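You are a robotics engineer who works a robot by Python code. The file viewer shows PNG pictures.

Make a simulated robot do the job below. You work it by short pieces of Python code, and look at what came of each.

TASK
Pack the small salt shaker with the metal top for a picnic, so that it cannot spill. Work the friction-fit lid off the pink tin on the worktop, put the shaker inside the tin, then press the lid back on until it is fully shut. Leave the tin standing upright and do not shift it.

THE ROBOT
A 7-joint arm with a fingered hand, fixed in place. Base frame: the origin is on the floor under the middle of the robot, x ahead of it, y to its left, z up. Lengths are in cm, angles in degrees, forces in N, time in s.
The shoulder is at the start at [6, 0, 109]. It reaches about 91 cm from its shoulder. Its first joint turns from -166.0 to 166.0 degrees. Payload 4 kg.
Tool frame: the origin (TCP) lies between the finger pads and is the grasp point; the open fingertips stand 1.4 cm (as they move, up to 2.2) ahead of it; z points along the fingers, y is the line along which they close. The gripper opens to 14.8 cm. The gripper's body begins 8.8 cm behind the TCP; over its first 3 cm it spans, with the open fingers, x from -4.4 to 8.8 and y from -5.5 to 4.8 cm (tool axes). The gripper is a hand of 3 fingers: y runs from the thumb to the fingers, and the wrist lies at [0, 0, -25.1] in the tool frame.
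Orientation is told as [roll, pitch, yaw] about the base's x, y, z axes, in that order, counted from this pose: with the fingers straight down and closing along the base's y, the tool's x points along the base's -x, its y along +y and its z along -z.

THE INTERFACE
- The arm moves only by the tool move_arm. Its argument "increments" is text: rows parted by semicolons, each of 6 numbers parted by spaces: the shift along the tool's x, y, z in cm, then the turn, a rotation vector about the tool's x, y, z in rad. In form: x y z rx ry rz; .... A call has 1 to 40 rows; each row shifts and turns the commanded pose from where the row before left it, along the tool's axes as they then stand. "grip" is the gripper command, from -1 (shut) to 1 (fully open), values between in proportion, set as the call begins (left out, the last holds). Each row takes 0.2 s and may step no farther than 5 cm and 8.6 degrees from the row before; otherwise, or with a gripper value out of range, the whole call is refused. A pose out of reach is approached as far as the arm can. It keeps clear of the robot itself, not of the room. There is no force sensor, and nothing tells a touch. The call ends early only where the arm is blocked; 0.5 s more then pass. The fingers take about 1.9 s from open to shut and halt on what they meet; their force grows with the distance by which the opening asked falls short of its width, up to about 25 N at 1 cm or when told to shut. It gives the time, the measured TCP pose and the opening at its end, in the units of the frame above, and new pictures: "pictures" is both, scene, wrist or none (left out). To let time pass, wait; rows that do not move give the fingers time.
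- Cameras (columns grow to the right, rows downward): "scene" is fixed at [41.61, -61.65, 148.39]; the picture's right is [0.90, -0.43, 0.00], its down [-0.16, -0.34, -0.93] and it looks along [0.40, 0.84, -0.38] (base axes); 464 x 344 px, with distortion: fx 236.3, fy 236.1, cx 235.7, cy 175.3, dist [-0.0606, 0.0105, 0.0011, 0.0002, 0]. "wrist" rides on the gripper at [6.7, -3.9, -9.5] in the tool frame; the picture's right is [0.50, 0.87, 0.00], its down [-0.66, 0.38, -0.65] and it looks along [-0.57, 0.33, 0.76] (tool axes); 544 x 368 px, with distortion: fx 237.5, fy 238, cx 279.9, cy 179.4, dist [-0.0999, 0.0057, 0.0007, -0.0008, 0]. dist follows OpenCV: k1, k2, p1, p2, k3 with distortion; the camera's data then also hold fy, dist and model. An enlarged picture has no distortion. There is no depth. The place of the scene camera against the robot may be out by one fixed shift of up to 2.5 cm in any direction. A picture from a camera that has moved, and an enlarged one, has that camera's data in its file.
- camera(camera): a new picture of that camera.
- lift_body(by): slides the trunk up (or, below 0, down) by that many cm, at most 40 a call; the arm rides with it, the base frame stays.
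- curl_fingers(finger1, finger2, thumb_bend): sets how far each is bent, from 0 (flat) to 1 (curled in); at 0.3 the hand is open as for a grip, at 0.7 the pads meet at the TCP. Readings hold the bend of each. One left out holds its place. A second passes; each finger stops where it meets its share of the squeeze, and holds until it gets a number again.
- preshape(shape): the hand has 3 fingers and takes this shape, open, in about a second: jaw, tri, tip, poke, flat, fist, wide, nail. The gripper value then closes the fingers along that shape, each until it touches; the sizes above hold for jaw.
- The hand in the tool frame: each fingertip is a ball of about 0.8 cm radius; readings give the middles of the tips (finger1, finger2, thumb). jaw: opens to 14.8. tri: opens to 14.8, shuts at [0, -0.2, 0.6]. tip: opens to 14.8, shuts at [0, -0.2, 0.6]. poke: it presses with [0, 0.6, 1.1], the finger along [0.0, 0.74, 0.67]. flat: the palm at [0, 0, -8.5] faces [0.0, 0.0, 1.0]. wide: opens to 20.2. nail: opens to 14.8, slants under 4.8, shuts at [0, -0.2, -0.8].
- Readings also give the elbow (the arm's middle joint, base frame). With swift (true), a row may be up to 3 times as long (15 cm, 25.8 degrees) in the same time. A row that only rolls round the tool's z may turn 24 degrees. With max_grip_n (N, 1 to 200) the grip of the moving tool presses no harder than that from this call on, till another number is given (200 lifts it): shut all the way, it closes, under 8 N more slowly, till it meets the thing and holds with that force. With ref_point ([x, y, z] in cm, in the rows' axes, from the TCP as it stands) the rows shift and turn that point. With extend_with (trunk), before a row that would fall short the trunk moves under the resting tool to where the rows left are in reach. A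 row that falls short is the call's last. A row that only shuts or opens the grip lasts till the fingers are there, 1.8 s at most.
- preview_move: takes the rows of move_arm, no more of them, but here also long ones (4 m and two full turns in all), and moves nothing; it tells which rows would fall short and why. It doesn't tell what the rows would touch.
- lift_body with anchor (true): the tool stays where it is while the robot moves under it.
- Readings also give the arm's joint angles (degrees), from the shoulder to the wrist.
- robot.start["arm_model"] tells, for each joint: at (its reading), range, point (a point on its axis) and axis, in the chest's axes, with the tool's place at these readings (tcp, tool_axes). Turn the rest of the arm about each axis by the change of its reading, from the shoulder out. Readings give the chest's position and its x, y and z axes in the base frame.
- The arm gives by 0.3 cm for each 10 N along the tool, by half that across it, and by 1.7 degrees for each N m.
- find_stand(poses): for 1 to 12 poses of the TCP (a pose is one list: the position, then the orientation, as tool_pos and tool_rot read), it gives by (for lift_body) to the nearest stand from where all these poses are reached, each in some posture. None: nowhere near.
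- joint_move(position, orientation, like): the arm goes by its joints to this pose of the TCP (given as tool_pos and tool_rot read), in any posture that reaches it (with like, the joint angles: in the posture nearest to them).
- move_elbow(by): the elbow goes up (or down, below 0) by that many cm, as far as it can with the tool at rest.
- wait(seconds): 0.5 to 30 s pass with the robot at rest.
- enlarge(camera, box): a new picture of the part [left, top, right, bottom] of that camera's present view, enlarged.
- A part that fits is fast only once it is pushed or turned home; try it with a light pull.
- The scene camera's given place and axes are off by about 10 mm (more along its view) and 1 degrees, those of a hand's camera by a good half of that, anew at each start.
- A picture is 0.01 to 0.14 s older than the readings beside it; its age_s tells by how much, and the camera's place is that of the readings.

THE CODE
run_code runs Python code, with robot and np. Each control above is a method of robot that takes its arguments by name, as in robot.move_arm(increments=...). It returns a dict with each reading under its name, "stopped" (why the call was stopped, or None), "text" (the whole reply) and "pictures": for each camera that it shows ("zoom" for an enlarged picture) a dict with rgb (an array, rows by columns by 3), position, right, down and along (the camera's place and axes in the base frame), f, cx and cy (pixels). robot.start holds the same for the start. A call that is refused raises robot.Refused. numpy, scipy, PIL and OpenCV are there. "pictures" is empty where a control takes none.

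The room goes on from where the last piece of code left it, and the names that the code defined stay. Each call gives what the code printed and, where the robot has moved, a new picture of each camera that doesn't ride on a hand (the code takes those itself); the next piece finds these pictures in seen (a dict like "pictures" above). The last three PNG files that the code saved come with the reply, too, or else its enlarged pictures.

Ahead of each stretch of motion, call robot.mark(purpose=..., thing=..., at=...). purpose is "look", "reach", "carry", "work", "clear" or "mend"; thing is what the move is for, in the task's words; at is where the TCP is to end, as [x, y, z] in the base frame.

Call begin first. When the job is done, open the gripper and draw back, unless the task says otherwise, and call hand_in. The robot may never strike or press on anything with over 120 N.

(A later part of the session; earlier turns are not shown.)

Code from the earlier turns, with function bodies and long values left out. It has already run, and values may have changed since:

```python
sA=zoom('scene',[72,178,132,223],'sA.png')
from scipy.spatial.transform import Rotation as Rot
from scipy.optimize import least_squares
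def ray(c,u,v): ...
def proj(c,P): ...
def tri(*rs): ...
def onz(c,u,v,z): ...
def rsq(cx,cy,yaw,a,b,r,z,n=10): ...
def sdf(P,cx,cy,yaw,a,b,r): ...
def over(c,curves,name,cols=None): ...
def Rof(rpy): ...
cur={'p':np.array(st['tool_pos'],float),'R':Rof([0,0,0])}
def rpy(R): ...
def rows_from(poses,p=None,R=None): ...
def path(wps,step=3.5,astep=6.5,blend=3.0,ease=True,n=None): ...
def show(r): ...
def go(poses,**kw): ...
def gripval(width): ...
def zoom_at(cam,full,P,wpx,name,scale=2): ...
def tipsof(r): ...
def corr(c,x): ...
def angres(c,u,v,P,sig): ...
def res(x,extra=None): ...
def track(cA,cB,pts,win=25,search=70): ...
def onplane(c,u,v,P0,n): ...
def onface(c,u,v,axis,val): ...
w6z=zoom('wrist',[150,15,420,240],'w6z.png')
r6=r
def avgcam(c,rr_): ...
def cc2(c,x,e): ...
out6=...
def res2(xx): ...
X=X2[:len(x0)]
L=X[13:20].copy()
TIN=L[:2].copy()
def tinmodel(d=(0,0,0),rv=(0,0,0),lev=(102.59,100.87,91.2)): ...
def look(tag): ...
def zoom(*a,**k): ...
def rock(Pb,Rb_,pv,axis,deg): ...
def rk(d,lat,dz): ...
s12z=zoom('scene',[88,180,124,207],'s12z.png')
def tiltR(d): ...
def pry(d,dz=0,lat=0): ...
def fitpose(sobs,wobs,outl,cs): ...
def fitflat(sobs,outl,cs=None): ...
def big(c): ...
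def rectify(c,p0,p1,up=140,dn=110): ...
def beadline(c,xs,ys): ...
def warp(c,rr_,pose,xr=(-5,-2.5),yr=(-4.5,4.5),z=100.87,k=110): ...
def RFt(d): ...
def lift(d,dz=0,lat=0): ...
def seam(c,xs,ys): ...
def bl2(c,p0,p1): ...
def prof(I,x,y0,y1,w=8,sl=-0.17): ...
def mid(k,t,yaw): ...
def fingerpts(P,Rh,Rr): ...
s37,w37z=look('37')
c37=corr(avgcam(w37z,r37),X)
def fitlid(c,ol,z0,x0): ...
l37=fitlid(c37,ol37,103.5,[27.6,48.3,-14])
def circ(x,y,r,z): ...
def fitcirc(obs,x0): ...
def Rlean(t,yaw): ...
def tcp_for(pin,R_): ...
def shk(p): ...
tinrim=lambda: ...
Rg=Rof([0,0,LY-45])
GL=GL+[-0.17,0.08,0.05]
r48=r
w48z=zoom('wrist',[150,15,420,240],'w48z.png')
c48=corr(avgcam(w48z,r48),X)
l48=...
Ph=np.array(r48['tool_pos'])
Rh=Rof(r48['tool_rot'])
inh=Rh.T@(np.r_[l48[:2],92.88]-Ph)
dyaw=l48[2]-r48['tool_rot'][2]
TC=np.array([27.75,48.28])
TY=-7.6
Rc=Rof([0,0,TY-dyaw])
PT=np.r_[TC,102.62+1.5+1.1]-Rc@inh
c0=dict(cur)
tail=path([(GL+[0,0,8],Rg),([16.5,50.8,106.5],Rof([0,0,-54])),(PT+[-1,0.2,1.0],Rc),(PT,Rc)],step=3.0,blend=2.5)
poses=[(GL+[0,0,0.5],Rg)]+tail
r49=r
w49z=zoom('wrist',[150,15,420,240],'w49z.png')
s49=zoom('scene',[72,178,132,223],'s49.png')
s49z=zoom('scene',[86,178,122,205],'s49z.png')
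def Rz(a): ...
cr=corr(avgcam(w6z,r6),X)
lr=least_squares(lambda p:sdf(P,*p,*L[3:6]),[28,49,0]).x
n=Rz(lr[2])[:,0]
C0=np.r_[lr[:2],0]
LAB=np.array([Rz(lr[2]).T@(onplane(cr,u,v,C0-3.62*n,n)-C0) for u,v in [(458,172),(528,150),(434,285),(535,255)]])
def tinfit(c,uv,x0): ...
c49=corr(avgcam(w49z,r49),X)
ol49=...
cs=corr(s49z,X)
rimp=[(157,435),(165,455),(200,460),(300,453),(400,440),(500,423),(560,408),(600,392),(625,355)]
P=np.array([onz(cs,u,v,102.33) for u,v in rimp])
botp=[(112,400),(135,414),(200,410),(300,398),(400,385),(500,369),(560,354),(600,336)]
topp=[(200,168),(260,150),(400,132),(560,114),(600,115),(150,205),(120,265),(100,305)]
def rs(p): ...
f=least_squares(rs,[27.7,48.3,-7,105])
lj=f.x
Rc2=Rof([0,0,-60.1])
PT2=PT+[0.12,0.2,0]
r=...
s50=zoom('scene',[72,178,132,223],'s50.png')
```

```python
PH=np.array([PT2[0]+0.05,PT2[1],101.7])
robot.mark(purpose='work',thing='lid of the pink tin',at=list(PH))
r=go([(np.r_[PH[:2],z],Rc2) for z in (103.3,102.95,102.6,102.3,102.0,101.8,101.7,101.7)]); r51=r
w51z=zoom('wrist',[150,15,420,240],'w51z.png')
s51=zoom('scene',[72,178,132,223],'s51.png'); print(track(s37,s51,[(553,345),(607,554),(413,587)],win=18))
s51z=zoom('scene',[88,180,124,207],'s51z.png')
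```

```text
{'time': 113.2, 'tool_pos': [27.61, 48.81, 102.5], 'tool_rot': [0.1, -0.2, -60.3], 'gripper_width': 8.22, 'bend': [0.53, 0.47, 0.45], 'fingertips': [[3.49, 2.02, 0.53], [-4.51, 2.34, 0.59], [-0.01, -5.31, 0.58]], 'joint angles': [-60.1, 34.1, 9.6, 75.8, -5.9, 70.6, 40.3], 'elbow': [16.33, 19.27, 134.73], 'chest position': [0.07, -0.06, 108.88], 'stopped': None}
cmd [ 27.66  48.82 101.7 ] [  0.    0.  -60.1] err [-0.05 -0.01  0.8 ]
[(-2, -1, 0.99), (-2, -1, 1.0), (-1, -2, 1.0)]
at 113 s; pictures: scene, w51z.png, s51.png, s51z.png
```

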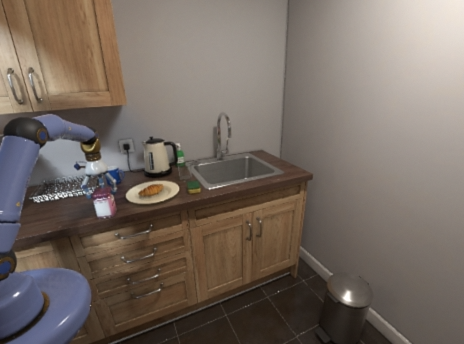

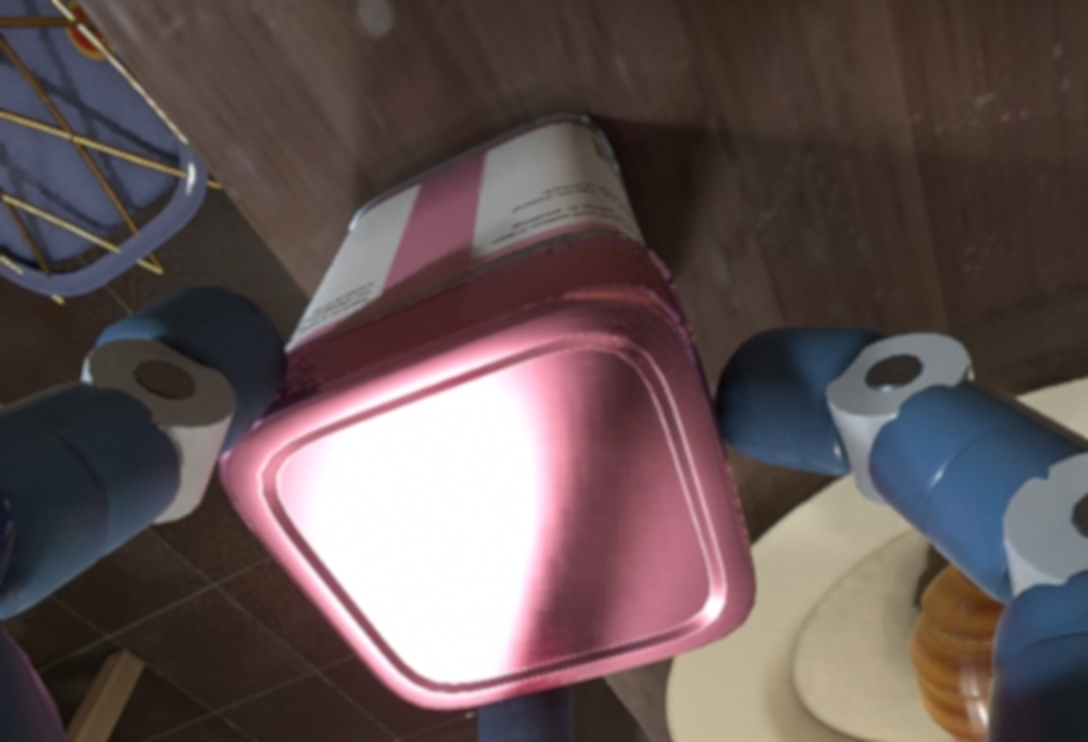

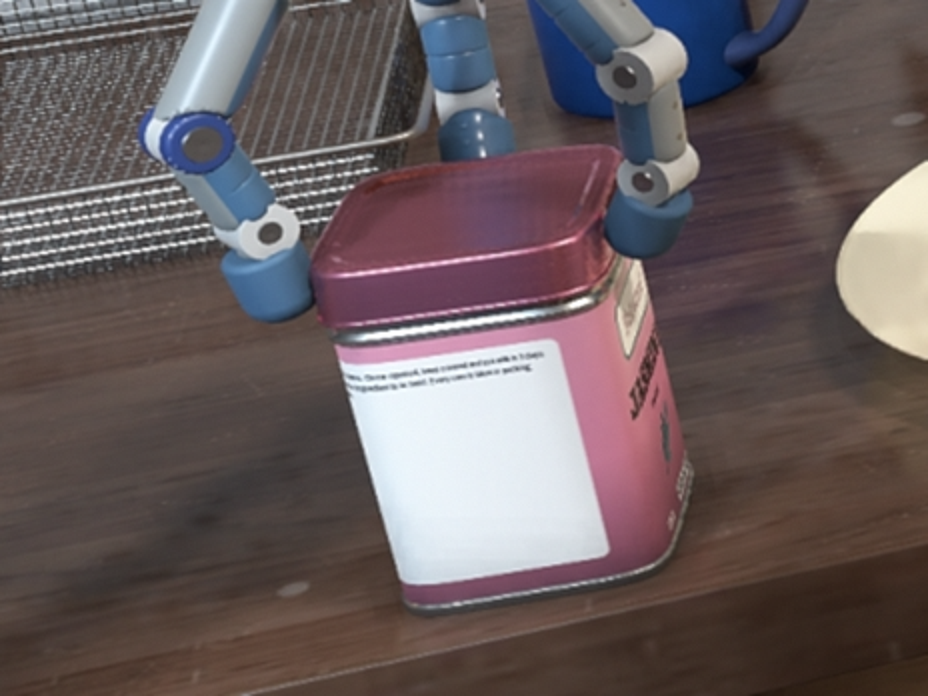

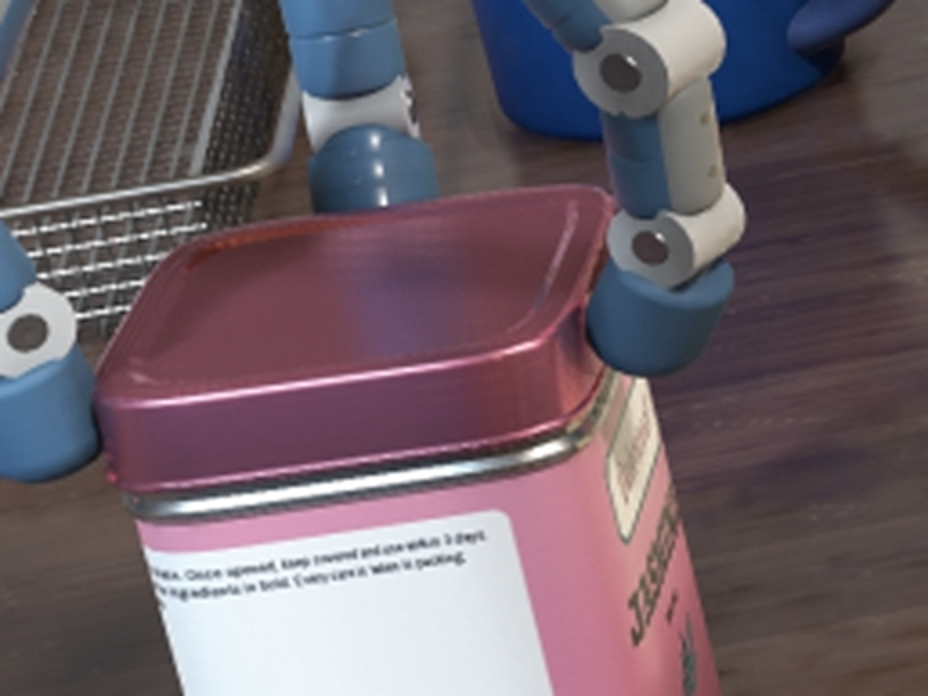

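```python
def seamnums(c,xs,ys):
    k=beadline(c,xs,ys); im=rectify(c,(xs[0],np.polyval(k,xs[0])),(xs[1],np.polyval(k,xs[1]))); o=[]
    for u in (50,150,250,320):
        pr=im[:,u-20:u+20].astype(float).mean(1); R_=pr[:,0]; g=pr[:,1]
        top=20+np.argmax(R_[20:60]); bot=105+np.argmax((R_-g)[105:130]); lab=165+np.argmax(np.diff(g)[165:210]); bd=130+np.argmax(g[130:150])
        o.append((int(lab-top),int(lab-bot),int(lab-bd)))
    return o
print('now',seamnums(s51z,(190,520),(506,461))); print('before opening',seamnums(s12z,(240,580),(476,410)))
robot.mark(purpose='work',thing='lid of the pink tin',at=[PH[0],PH[1],103.05])
r=go([(np.r_[PH[:2],z],Rc2) for z in (102.1,102.5,102.8,103.05)]); r52=r
w52z=zoom('wrist',[150,15,420,240],'w52z.png')
s52=zoom('scene',[72,178,132,223],'s52.png'); print(track(s37,s52,[(553,345),(607,554),(413,587)],win=18))
s52z=zoom('scene',[88,180,124,207],'s52z.png')
```

```text
now [(152, 70, 45), (152, 70, 46), (150, 69, 45), (150, 68, 45)]
before opening [(151, 70, 46), (151, 69, 44), (151, 69, 45), (150, 68, 44)]
{'time': 114.3, 'tool_pos': [27.67, 48.9, 103.11], 'tool_rot': [0.1, -0.1, -60.3], 'gripper_width': 8.25, 'bend': [0.53, 0.47, 0.45], 'fingertips': [[3.6, 1.94, 0.6], [-4.51, 2.34, 0.59], [0.04, -5.44, 0.58]], 'joint angles': [-60.0, 33.8, 9.7, 75.0, -5.8, 71.6, 40.2], 'elbow': [16.33, 19.35, 134.89], 'chest position': [0.01, 0.04, 108.95], 'stopped': None}
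cmd [ 27.66  48.82 103.05] [  0.    0.  -60.1] err [0.01 0.08 0.06]
[(-4, -19, 0.99), (-4, -17, 1.0), (-4, -17, 1.0)]
at 114 s; pictures: scene, w52z.png, s52.png, s52z.png
```

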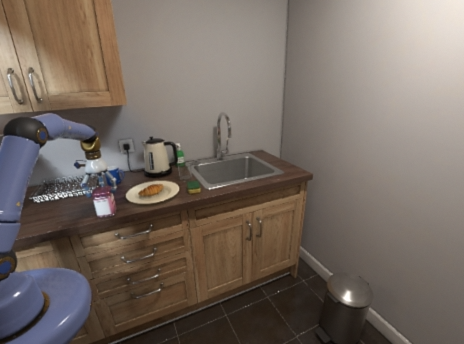

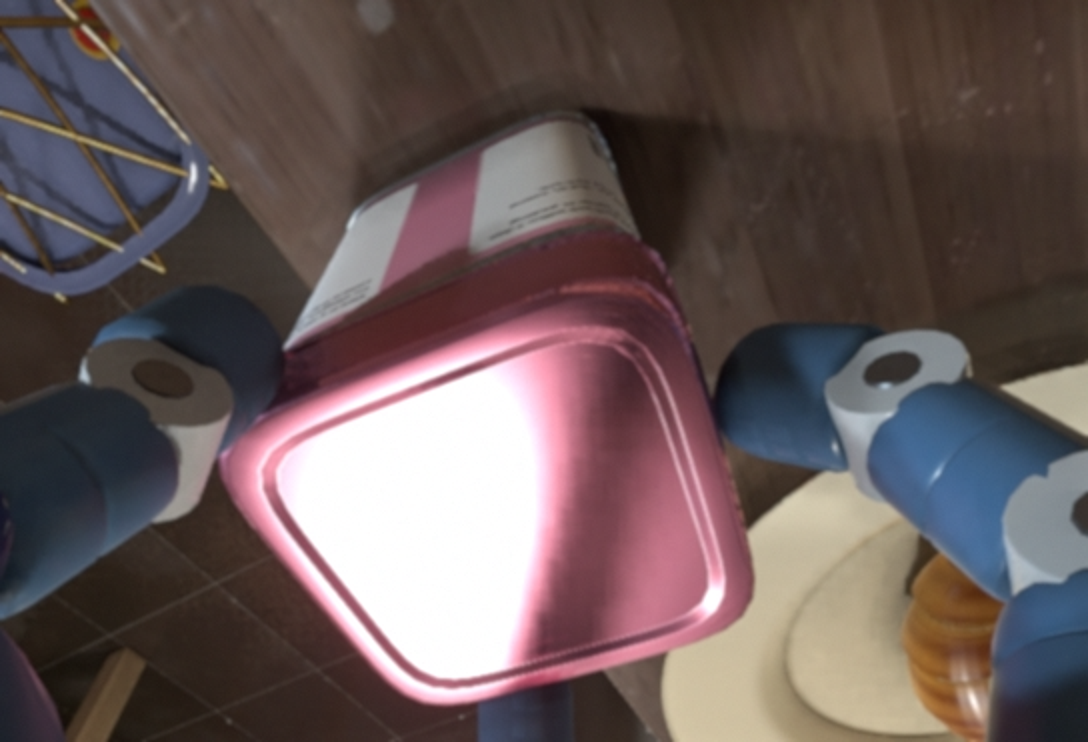

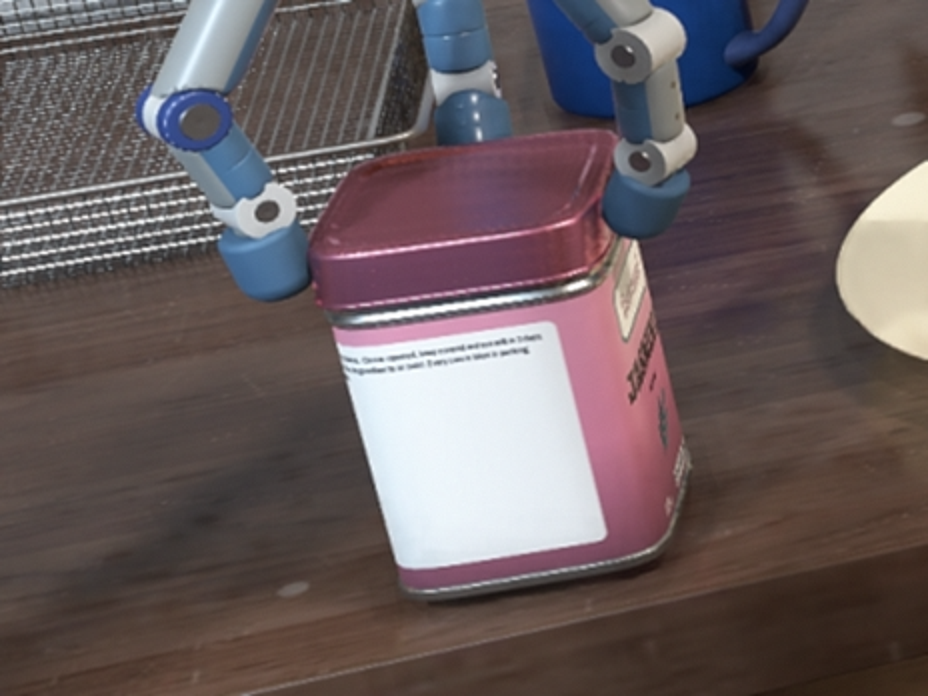

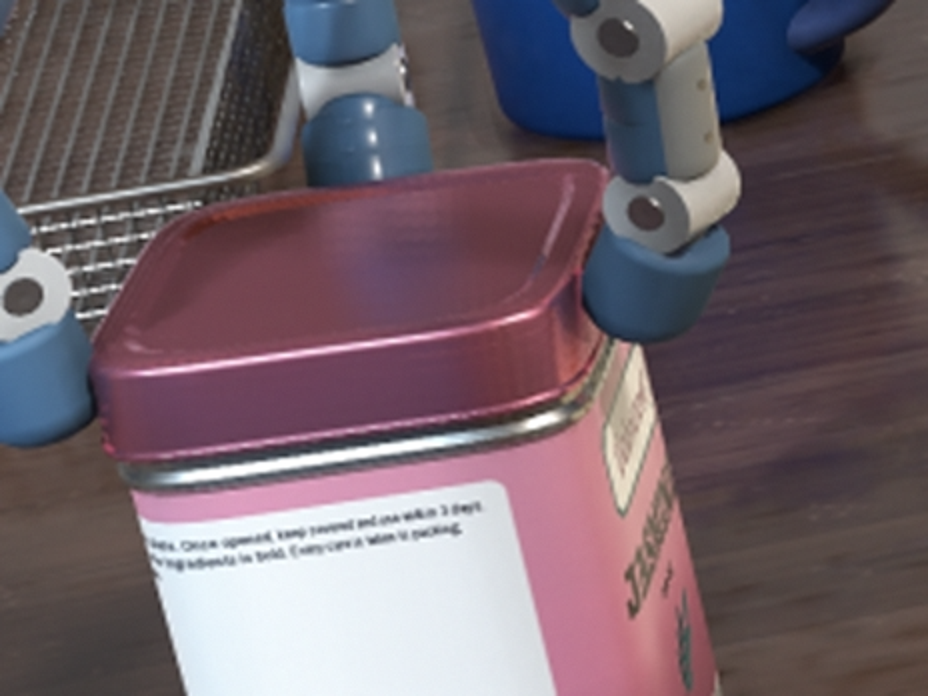

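```python
import inspect
print(cur)
print(TIN, L)
look('pre_set')
```

```text
{'p': array([ 27.66383124,  48.81595443, 103.05      ]), 'R': array([[-0.49848774,  0.86689675,  0.        ],
       [ 0.86689675,  0.49848774,  0.        ],
       [ 0.        ,  0.        , -1.        ]])}
[28.30654528 48.21915893] [ 28.30654528  48.21915893  -0.32827496   3.76855728   3.77142448   1.42870478 102.58500721]
[(-43, -9, 0.99), (-42, -6, 1.0), (-36, -15, 1.0), (-38, -17, 0.91), (-40, -8, 0.91), (-36, -18, 0.96), (-33, -10, 0.98)]
at 114 s; pictures: spre_set.png, wpre_setz.png
```

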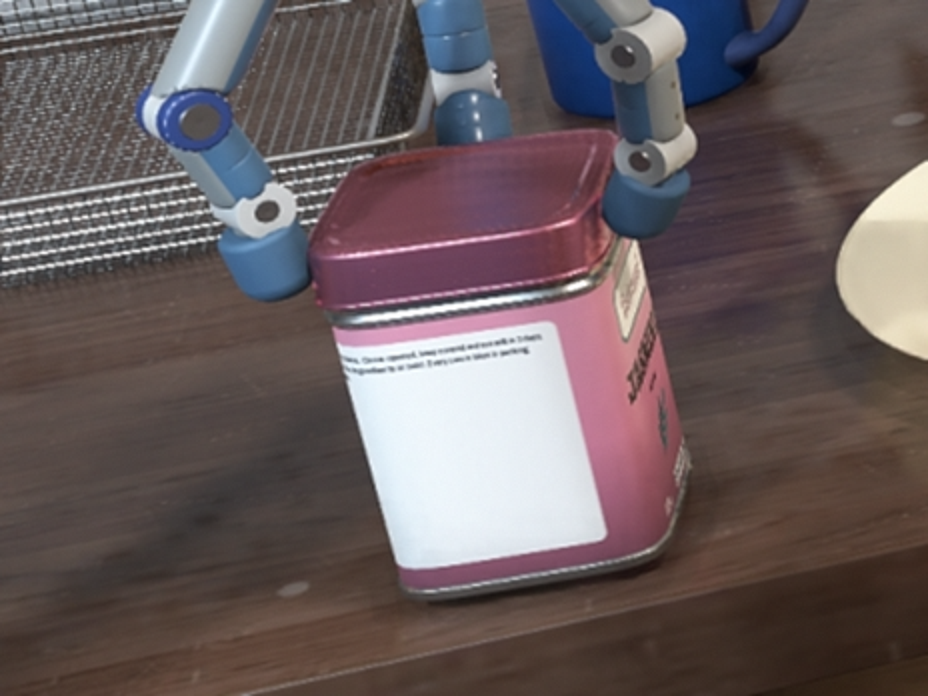

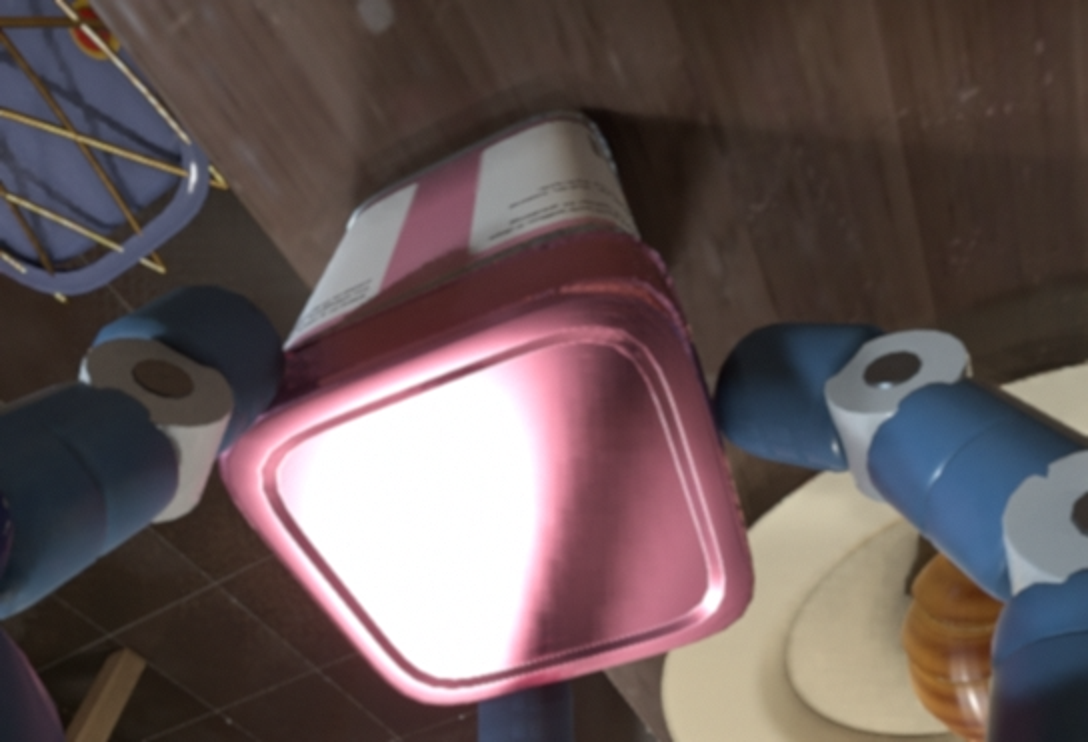

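```python
Rc3=Rof([0,0,-52.7])
robot.mark(purpose='mend',thing='pink tin',at=[28.16,48.69,102.4])
r=go(path([([28.16,48.69,102.9],Rc3)],n=4))
look('over')
```

```text
{'time': 115.6, 'tool_pos': [28.13, 48.8, 102.87], 'tool_rot': [0.0, 0.0, -52.6], 'gripper_width': 8.25, 'bend': [0.53, 0.47, 0.45], 'fingertips': [[3.6, 1.94, 0.6], [-4.51, 2.34, 0.59], [0.04, -5.44, 0.58]], 'joint angles': [-58.5, 34.2, 11.2, 74.8, -6.7, 71.6, 32.5], 'elbow': [16.73, 18.96, 134.81], 'chest position': [0.01, 0.04, 108.96], 'stopped': None}
cmd [ 28.16  48.69 102.9 ] [  0.    0.  -52.7] err [-0.03  0.11 -0.03]
[(-2, -13, 0.99), (-2, -12, 1.0), (-4, -11, 1.0), (-3, -12, 0.97), (-4, -13, 0.95), (-5, -13, 0.96), (-4, -13, 0.99)]
at 116 s; pictures: scene, sover.png, woverz.png
```

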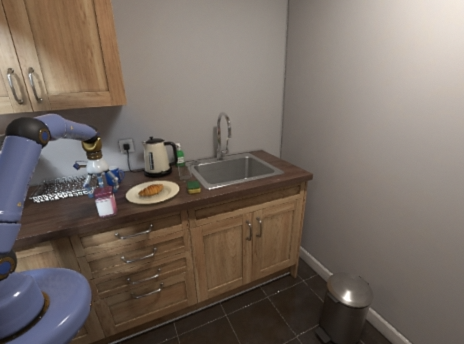

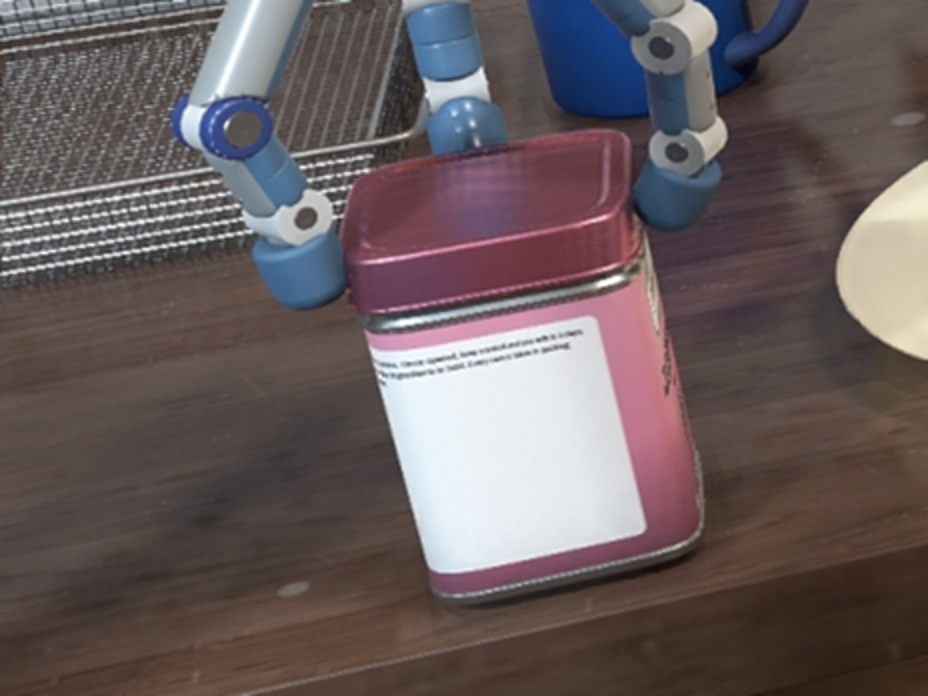

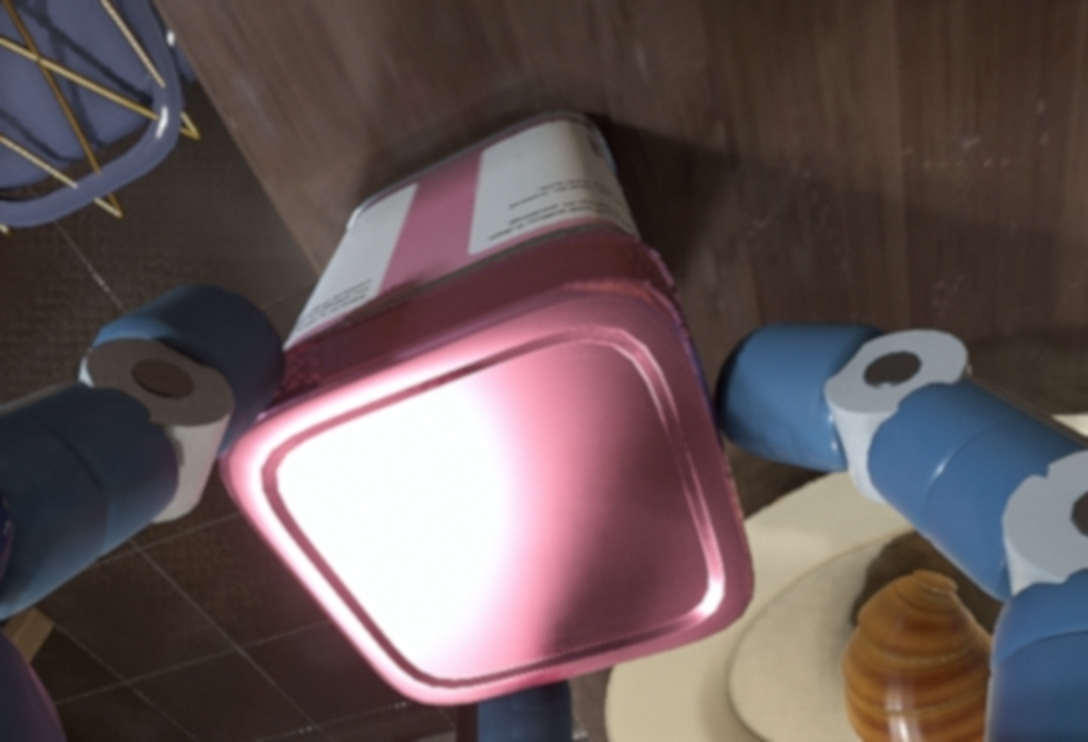

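```python
robot.mark(purpose='carry',thing='pink tin',at=[28.27,48.55,102.35])
r=go([(np.array([28.26,48.56,102.68]),Rc3),(np.array([28.27,48.55,102.45]),Rc3),(np.array([28.27,48.55,102.3]),Rc3)])
look('down')
```

```text
{'time': 116.4, 'tool_pos': [28.21, 48.55, 102.48], 'tool_rot': [0.1, -0.1, -52.7], 'gripper_width': 8.25, 'bend': [0.53, 0.47, 0.45], 'fingertips': [[3.6, 1.94, 0.6], [-4.51, 2.34, 0.59], [0.04, -5.44, 0.58]], 'joint angles': [-58.3, 34.0, 11.2, 75.9, -6.7, 70.6, 32.5], 'elbow': [16.9, 18.76, 134.74], 'chest position': [-0.01, 0.01, 108.97], 'stopped': None}
cmd [ 28.27  48.55 102.3 ] [  0.    0.  -52.7] err [-0.06  0.    0.18]
[(2, 1, 0.99), (2, 1, 1.0), (1, 3, 1.0), (1, 3, 0.98), (-1, 2, 0.96), (1, 2, 0.95), (2, 1, 0.98)]
at 116 s; pictures: scene, sdown.png, wdownz.png
```

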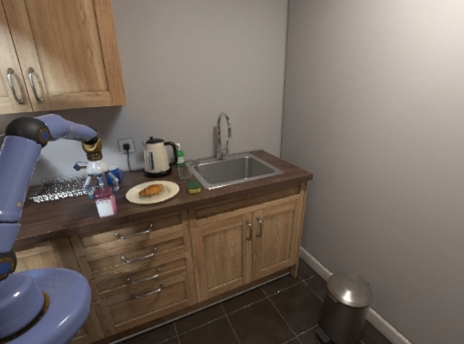

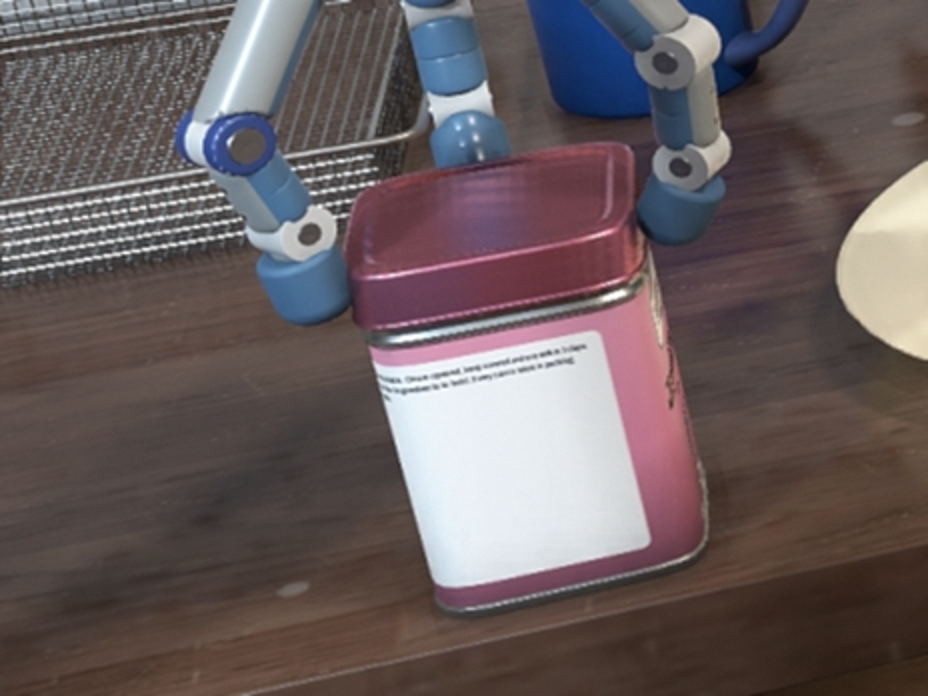

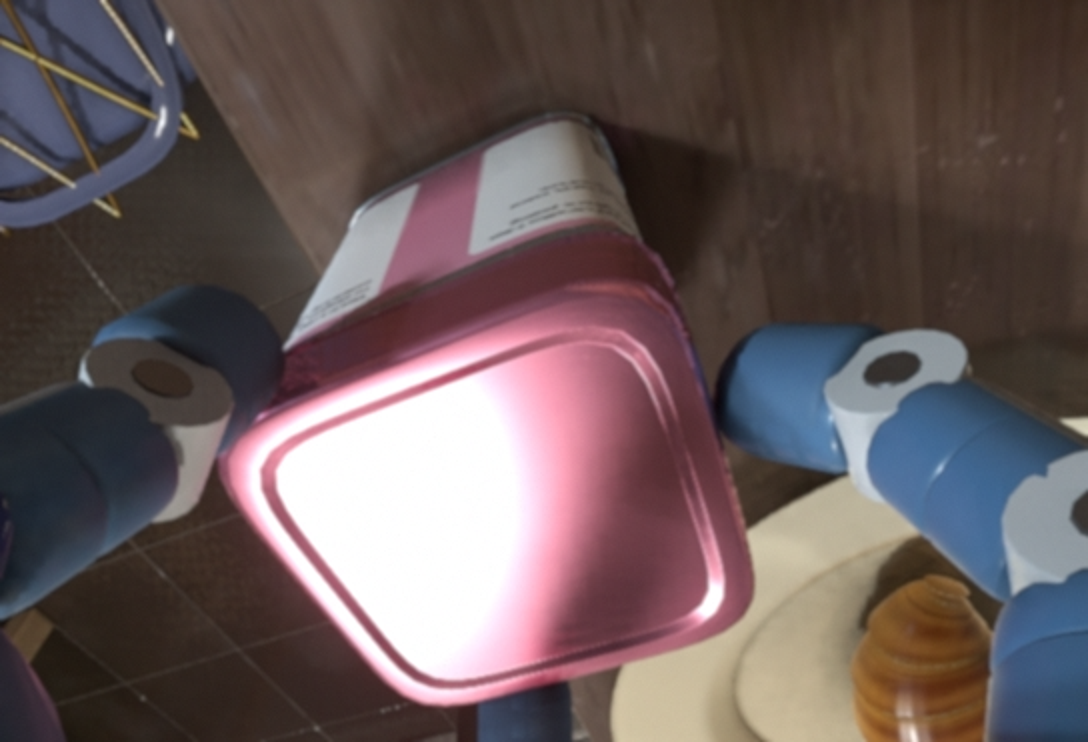

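```python
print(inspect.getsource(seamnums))
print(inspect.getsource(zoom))
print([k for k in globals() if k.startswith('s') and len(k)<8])
z=zoom('scene',[88,180,124,207],'seam_down.png')
```

```text
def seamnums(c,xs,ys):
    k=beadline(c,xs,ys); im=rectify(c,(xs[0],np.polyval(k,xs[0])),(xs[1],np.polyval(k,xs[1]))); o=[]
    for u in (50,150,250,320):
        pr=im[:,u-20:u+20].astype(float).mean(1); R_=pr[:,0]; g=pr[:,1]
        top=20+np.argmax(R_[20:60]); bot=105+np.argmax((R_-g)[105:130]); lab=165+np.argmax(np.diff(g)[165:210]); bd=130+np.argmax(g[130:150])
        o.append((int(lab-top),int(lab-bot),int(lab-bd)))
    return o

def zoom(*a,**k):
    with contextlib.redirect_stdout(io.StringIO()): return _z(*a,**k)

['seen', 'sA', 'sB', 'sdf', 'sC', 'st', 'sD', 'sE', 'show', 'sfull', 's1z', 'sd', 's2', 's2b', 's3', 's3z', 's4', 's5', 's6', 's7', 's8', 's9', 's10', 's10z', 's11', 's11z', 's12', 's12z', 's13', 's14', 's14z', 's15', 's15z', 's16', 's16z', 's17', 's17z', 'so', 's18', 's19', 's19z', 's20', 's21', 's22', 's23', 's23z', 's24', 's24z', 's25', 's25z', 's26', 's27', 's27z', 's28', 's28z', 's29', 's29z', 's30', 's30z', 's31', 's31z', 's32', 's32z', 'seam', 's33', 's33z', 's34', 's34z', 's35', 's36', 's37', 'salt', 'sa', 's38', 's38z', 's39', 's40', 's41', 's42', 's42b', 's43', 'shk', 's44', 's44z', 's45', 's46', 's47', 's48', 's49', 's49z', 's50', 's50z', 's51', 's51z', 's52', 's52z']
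at 116 s; pictures: seam_down.png
```

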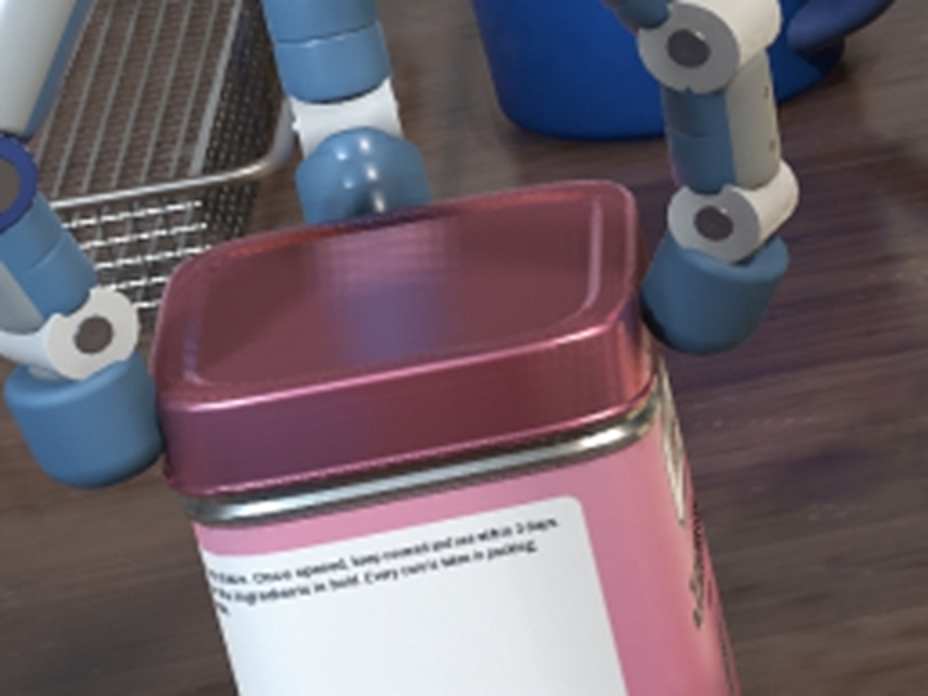

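```python
from PIL import Image
now=zoom('scene',[72,178,132,223],'now.png')
A=sA['rgb'] if isinstance(sA,dict) else sA
B=now['rgb'] if isinstance(now,dict) else now
c=np.concatenate([A[110:400,320:700],B[112:402,321:701]],1)
Image.fromarray(c).resize((1520,580),Image.LANCZOS).save('cmp.png')
```

```text
Traceback (most recent call last):
  File "code82", line 6, in <module>
    c=np.concatenate([A[110:400,320:700],B[112:402,321:701]],1)
ValueError: all the input array dimensions except for the concatenation axis must match exactly, but along dimension 0, the array at index 0 has size 238 and the array at index 1 has size 236
at 116 s; pictures: now.png
```

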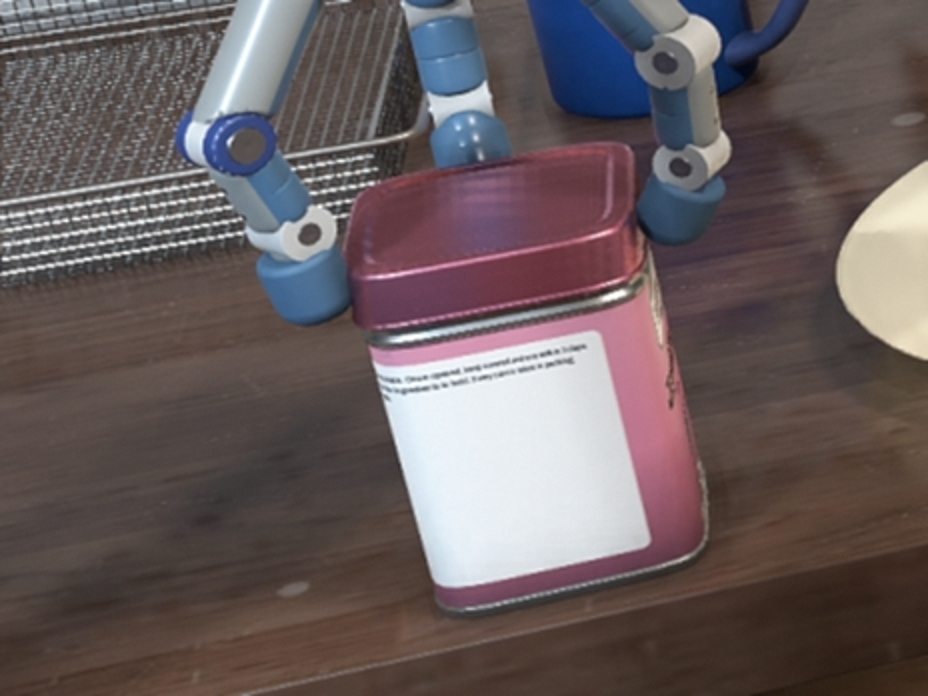

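```python
print(A.shape,B.shape)
A2=np.array(Image.fromarray(A).resize((928,696),Image.BICUBIC)); B2=np.array(Image.fromarray(B).resize((928,696),Image.BICUBIC))
c=np.concatenate([A2[110:400,320:700],B2[112:402,321:701]],1)
Image.fromarray(c).resize((1520,580),Image.LANCZOS).save('cmp.png')
```

```text
(348, 464, 3) (348, 464, 3)
at 116 s; pictures: cmp.png
```

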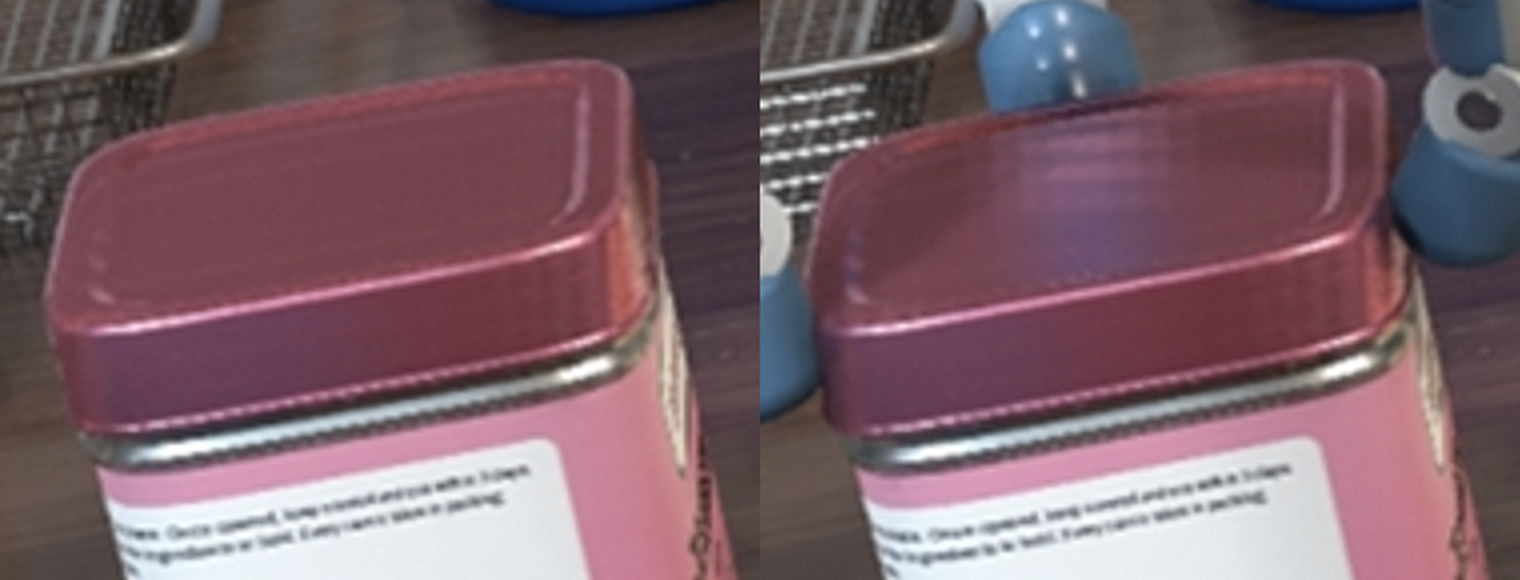

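```python
robot.mark(purpose='clear',thing='pink tin',at=[24,40,118])
p0=cur['p'].copy()
poses=[(p0+np.array([0,0,0.1]),Rc3),(p0+np.array([0,0,0.15]),Rc3),(p0+np.array([0,0,0.2]),Rc3),(p0+np.array([0,0,1.0]),Rc3),(p0+np.array([0,0,3.0]),Rc3),(p0+np.array([-0.1,-0.2,6.0]),Rc3)]
r=go(poses,grip=gripval(12.4))
r=go(path([([24,40,118],Rc3)],step=4.0),grip=1)
look('end')
```

```text
{'time': 118.0, 'tool_pos': [28.09, 48.49, 108.38], 'tool_rot': [0.0, 0.1, -52.5], 'gripper_width': 12.35, 'bend': [0.37, 0.37, 0.37], 'fingertips': [[6.06, 3.41, 0.55], [-6.1, 3.49, 0.55], [0.06, -7.0, 0.57]], 'joint angles': [-58.4, 31.8, 11.6, 69.1, -6.2, 79.6, 32.1], 'elbow': [16.14, 17.96, 135.45], 'chest position': [0.01, 0.03, 108.96], 'stopped': None}
cmd [ 28.17  48.35 108.3 ] [  0.    0.  -52.7] err [-0.08  0.14  0.08]
{'time': 119.6, 'tool_pos': [24.02, 40.21, 118.02], 'tool_rot': [0.1, 0.0, -52.7], 'gripper_width': 14.78, 'bend': [0.3, 0.3, 0.3], 'fingertips': [[7.19, 4.17, 0.61], [-7.15, 4.07, 0.64], [-0.02, -8.27, 0.63]], 'joint angles': [-55.8, 13.9, 12.6, 78.6, -3.1, 87.7, 30.9], 'elbow': [12.0, 10.03, 140.66], 'chest position': [-0.0, 0.02, 108.96], 'stopped': None}
cmd [ 24.  40. 118.] [  0.    0.  -52.7] err [0.02 0.21 0.02]
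[(6, 0, 1.0), (5, 0, 1.0), (4, 3, 1.0), (4, 3, 0.95), (2, 1, 0.99), (3, 2, 0.98), (4, 0, 0.99)]
at 120 s; pictures: scene, send.png, wendz.png
```

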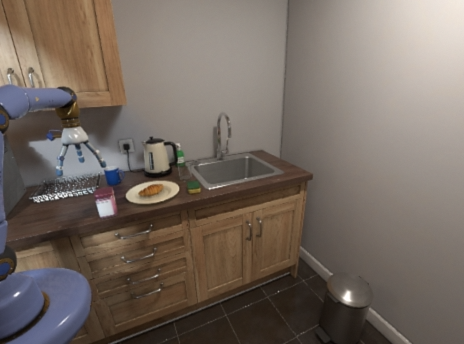

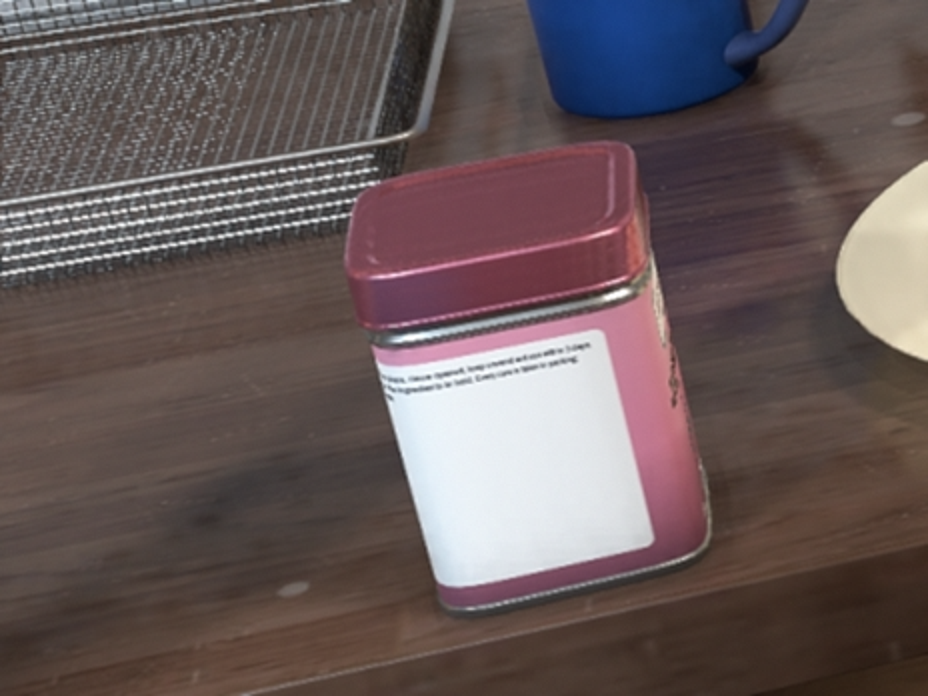

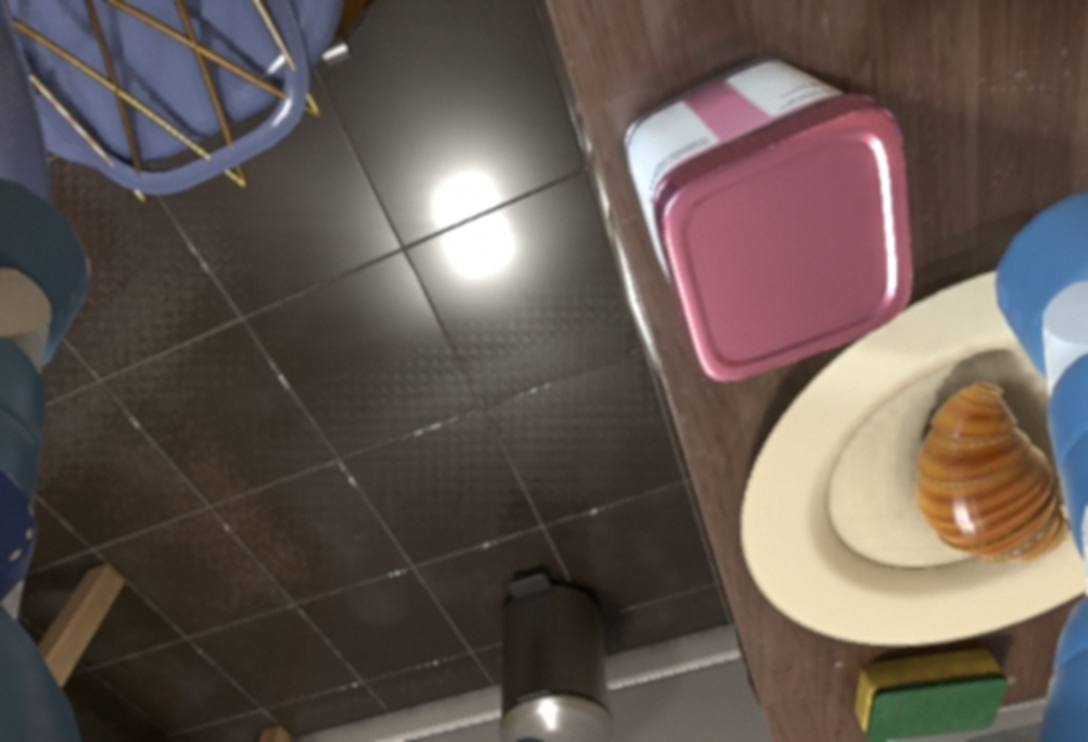

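```python
e=robot.camera(camera='scene')['pictures']['scene']['rgb']; s0=robot.start['pictures']['scene']['rgb']
c=np.concatenate([s0[120:250,0:320],e[120:250,0:320]],0)
Image.fromarray(c).resize((1280,1040),Image.LANCZOS).save('final_cmp.png')
```

```text
at 120 s; pictures: final_cmp.png
```

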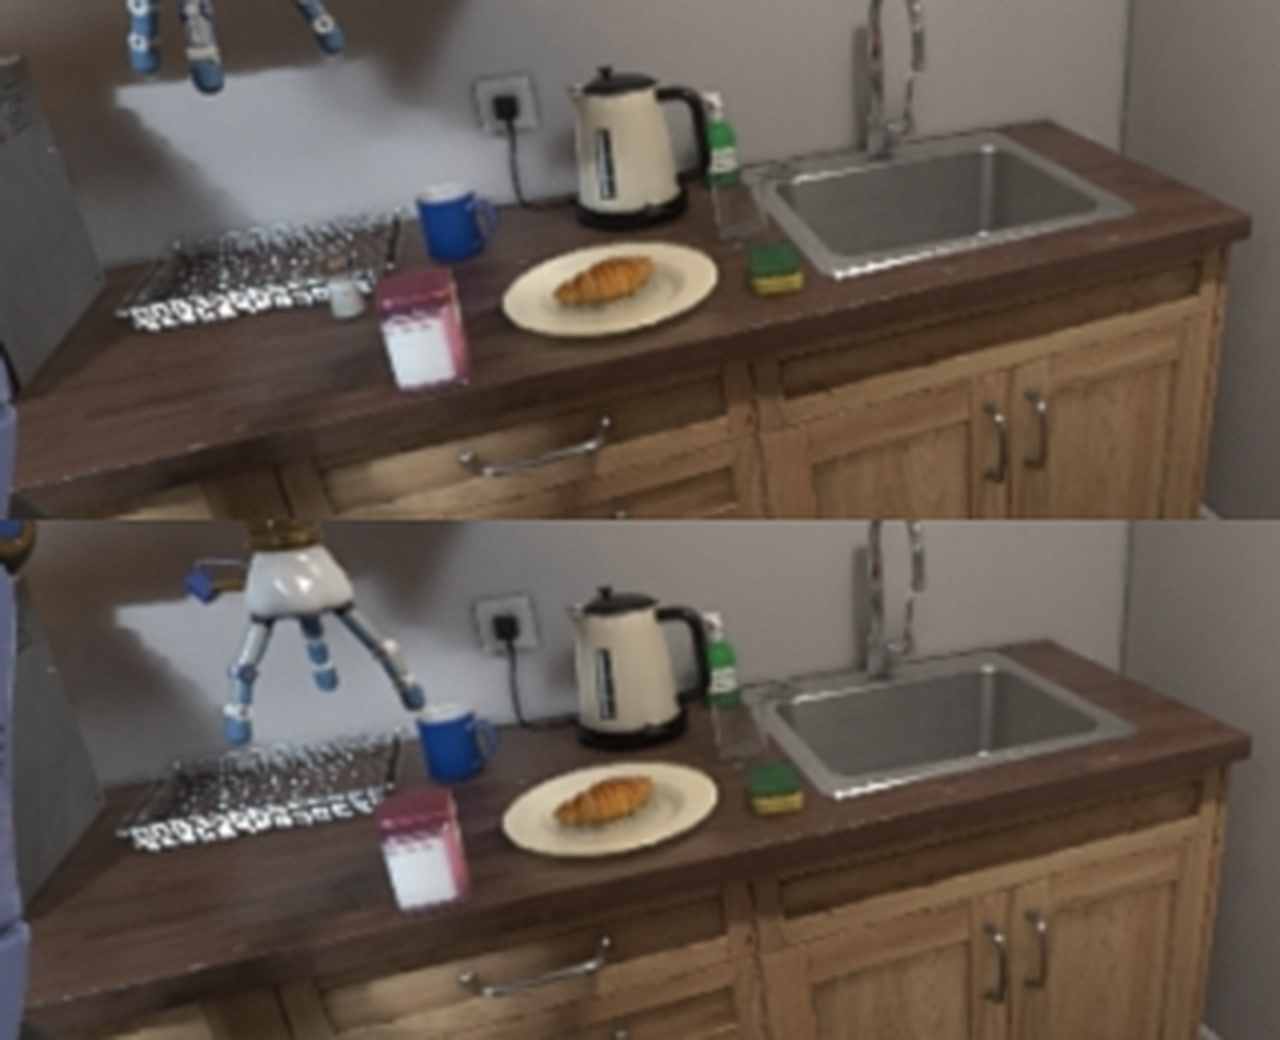

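Request:
hand_in()

```text
Handed in.
```

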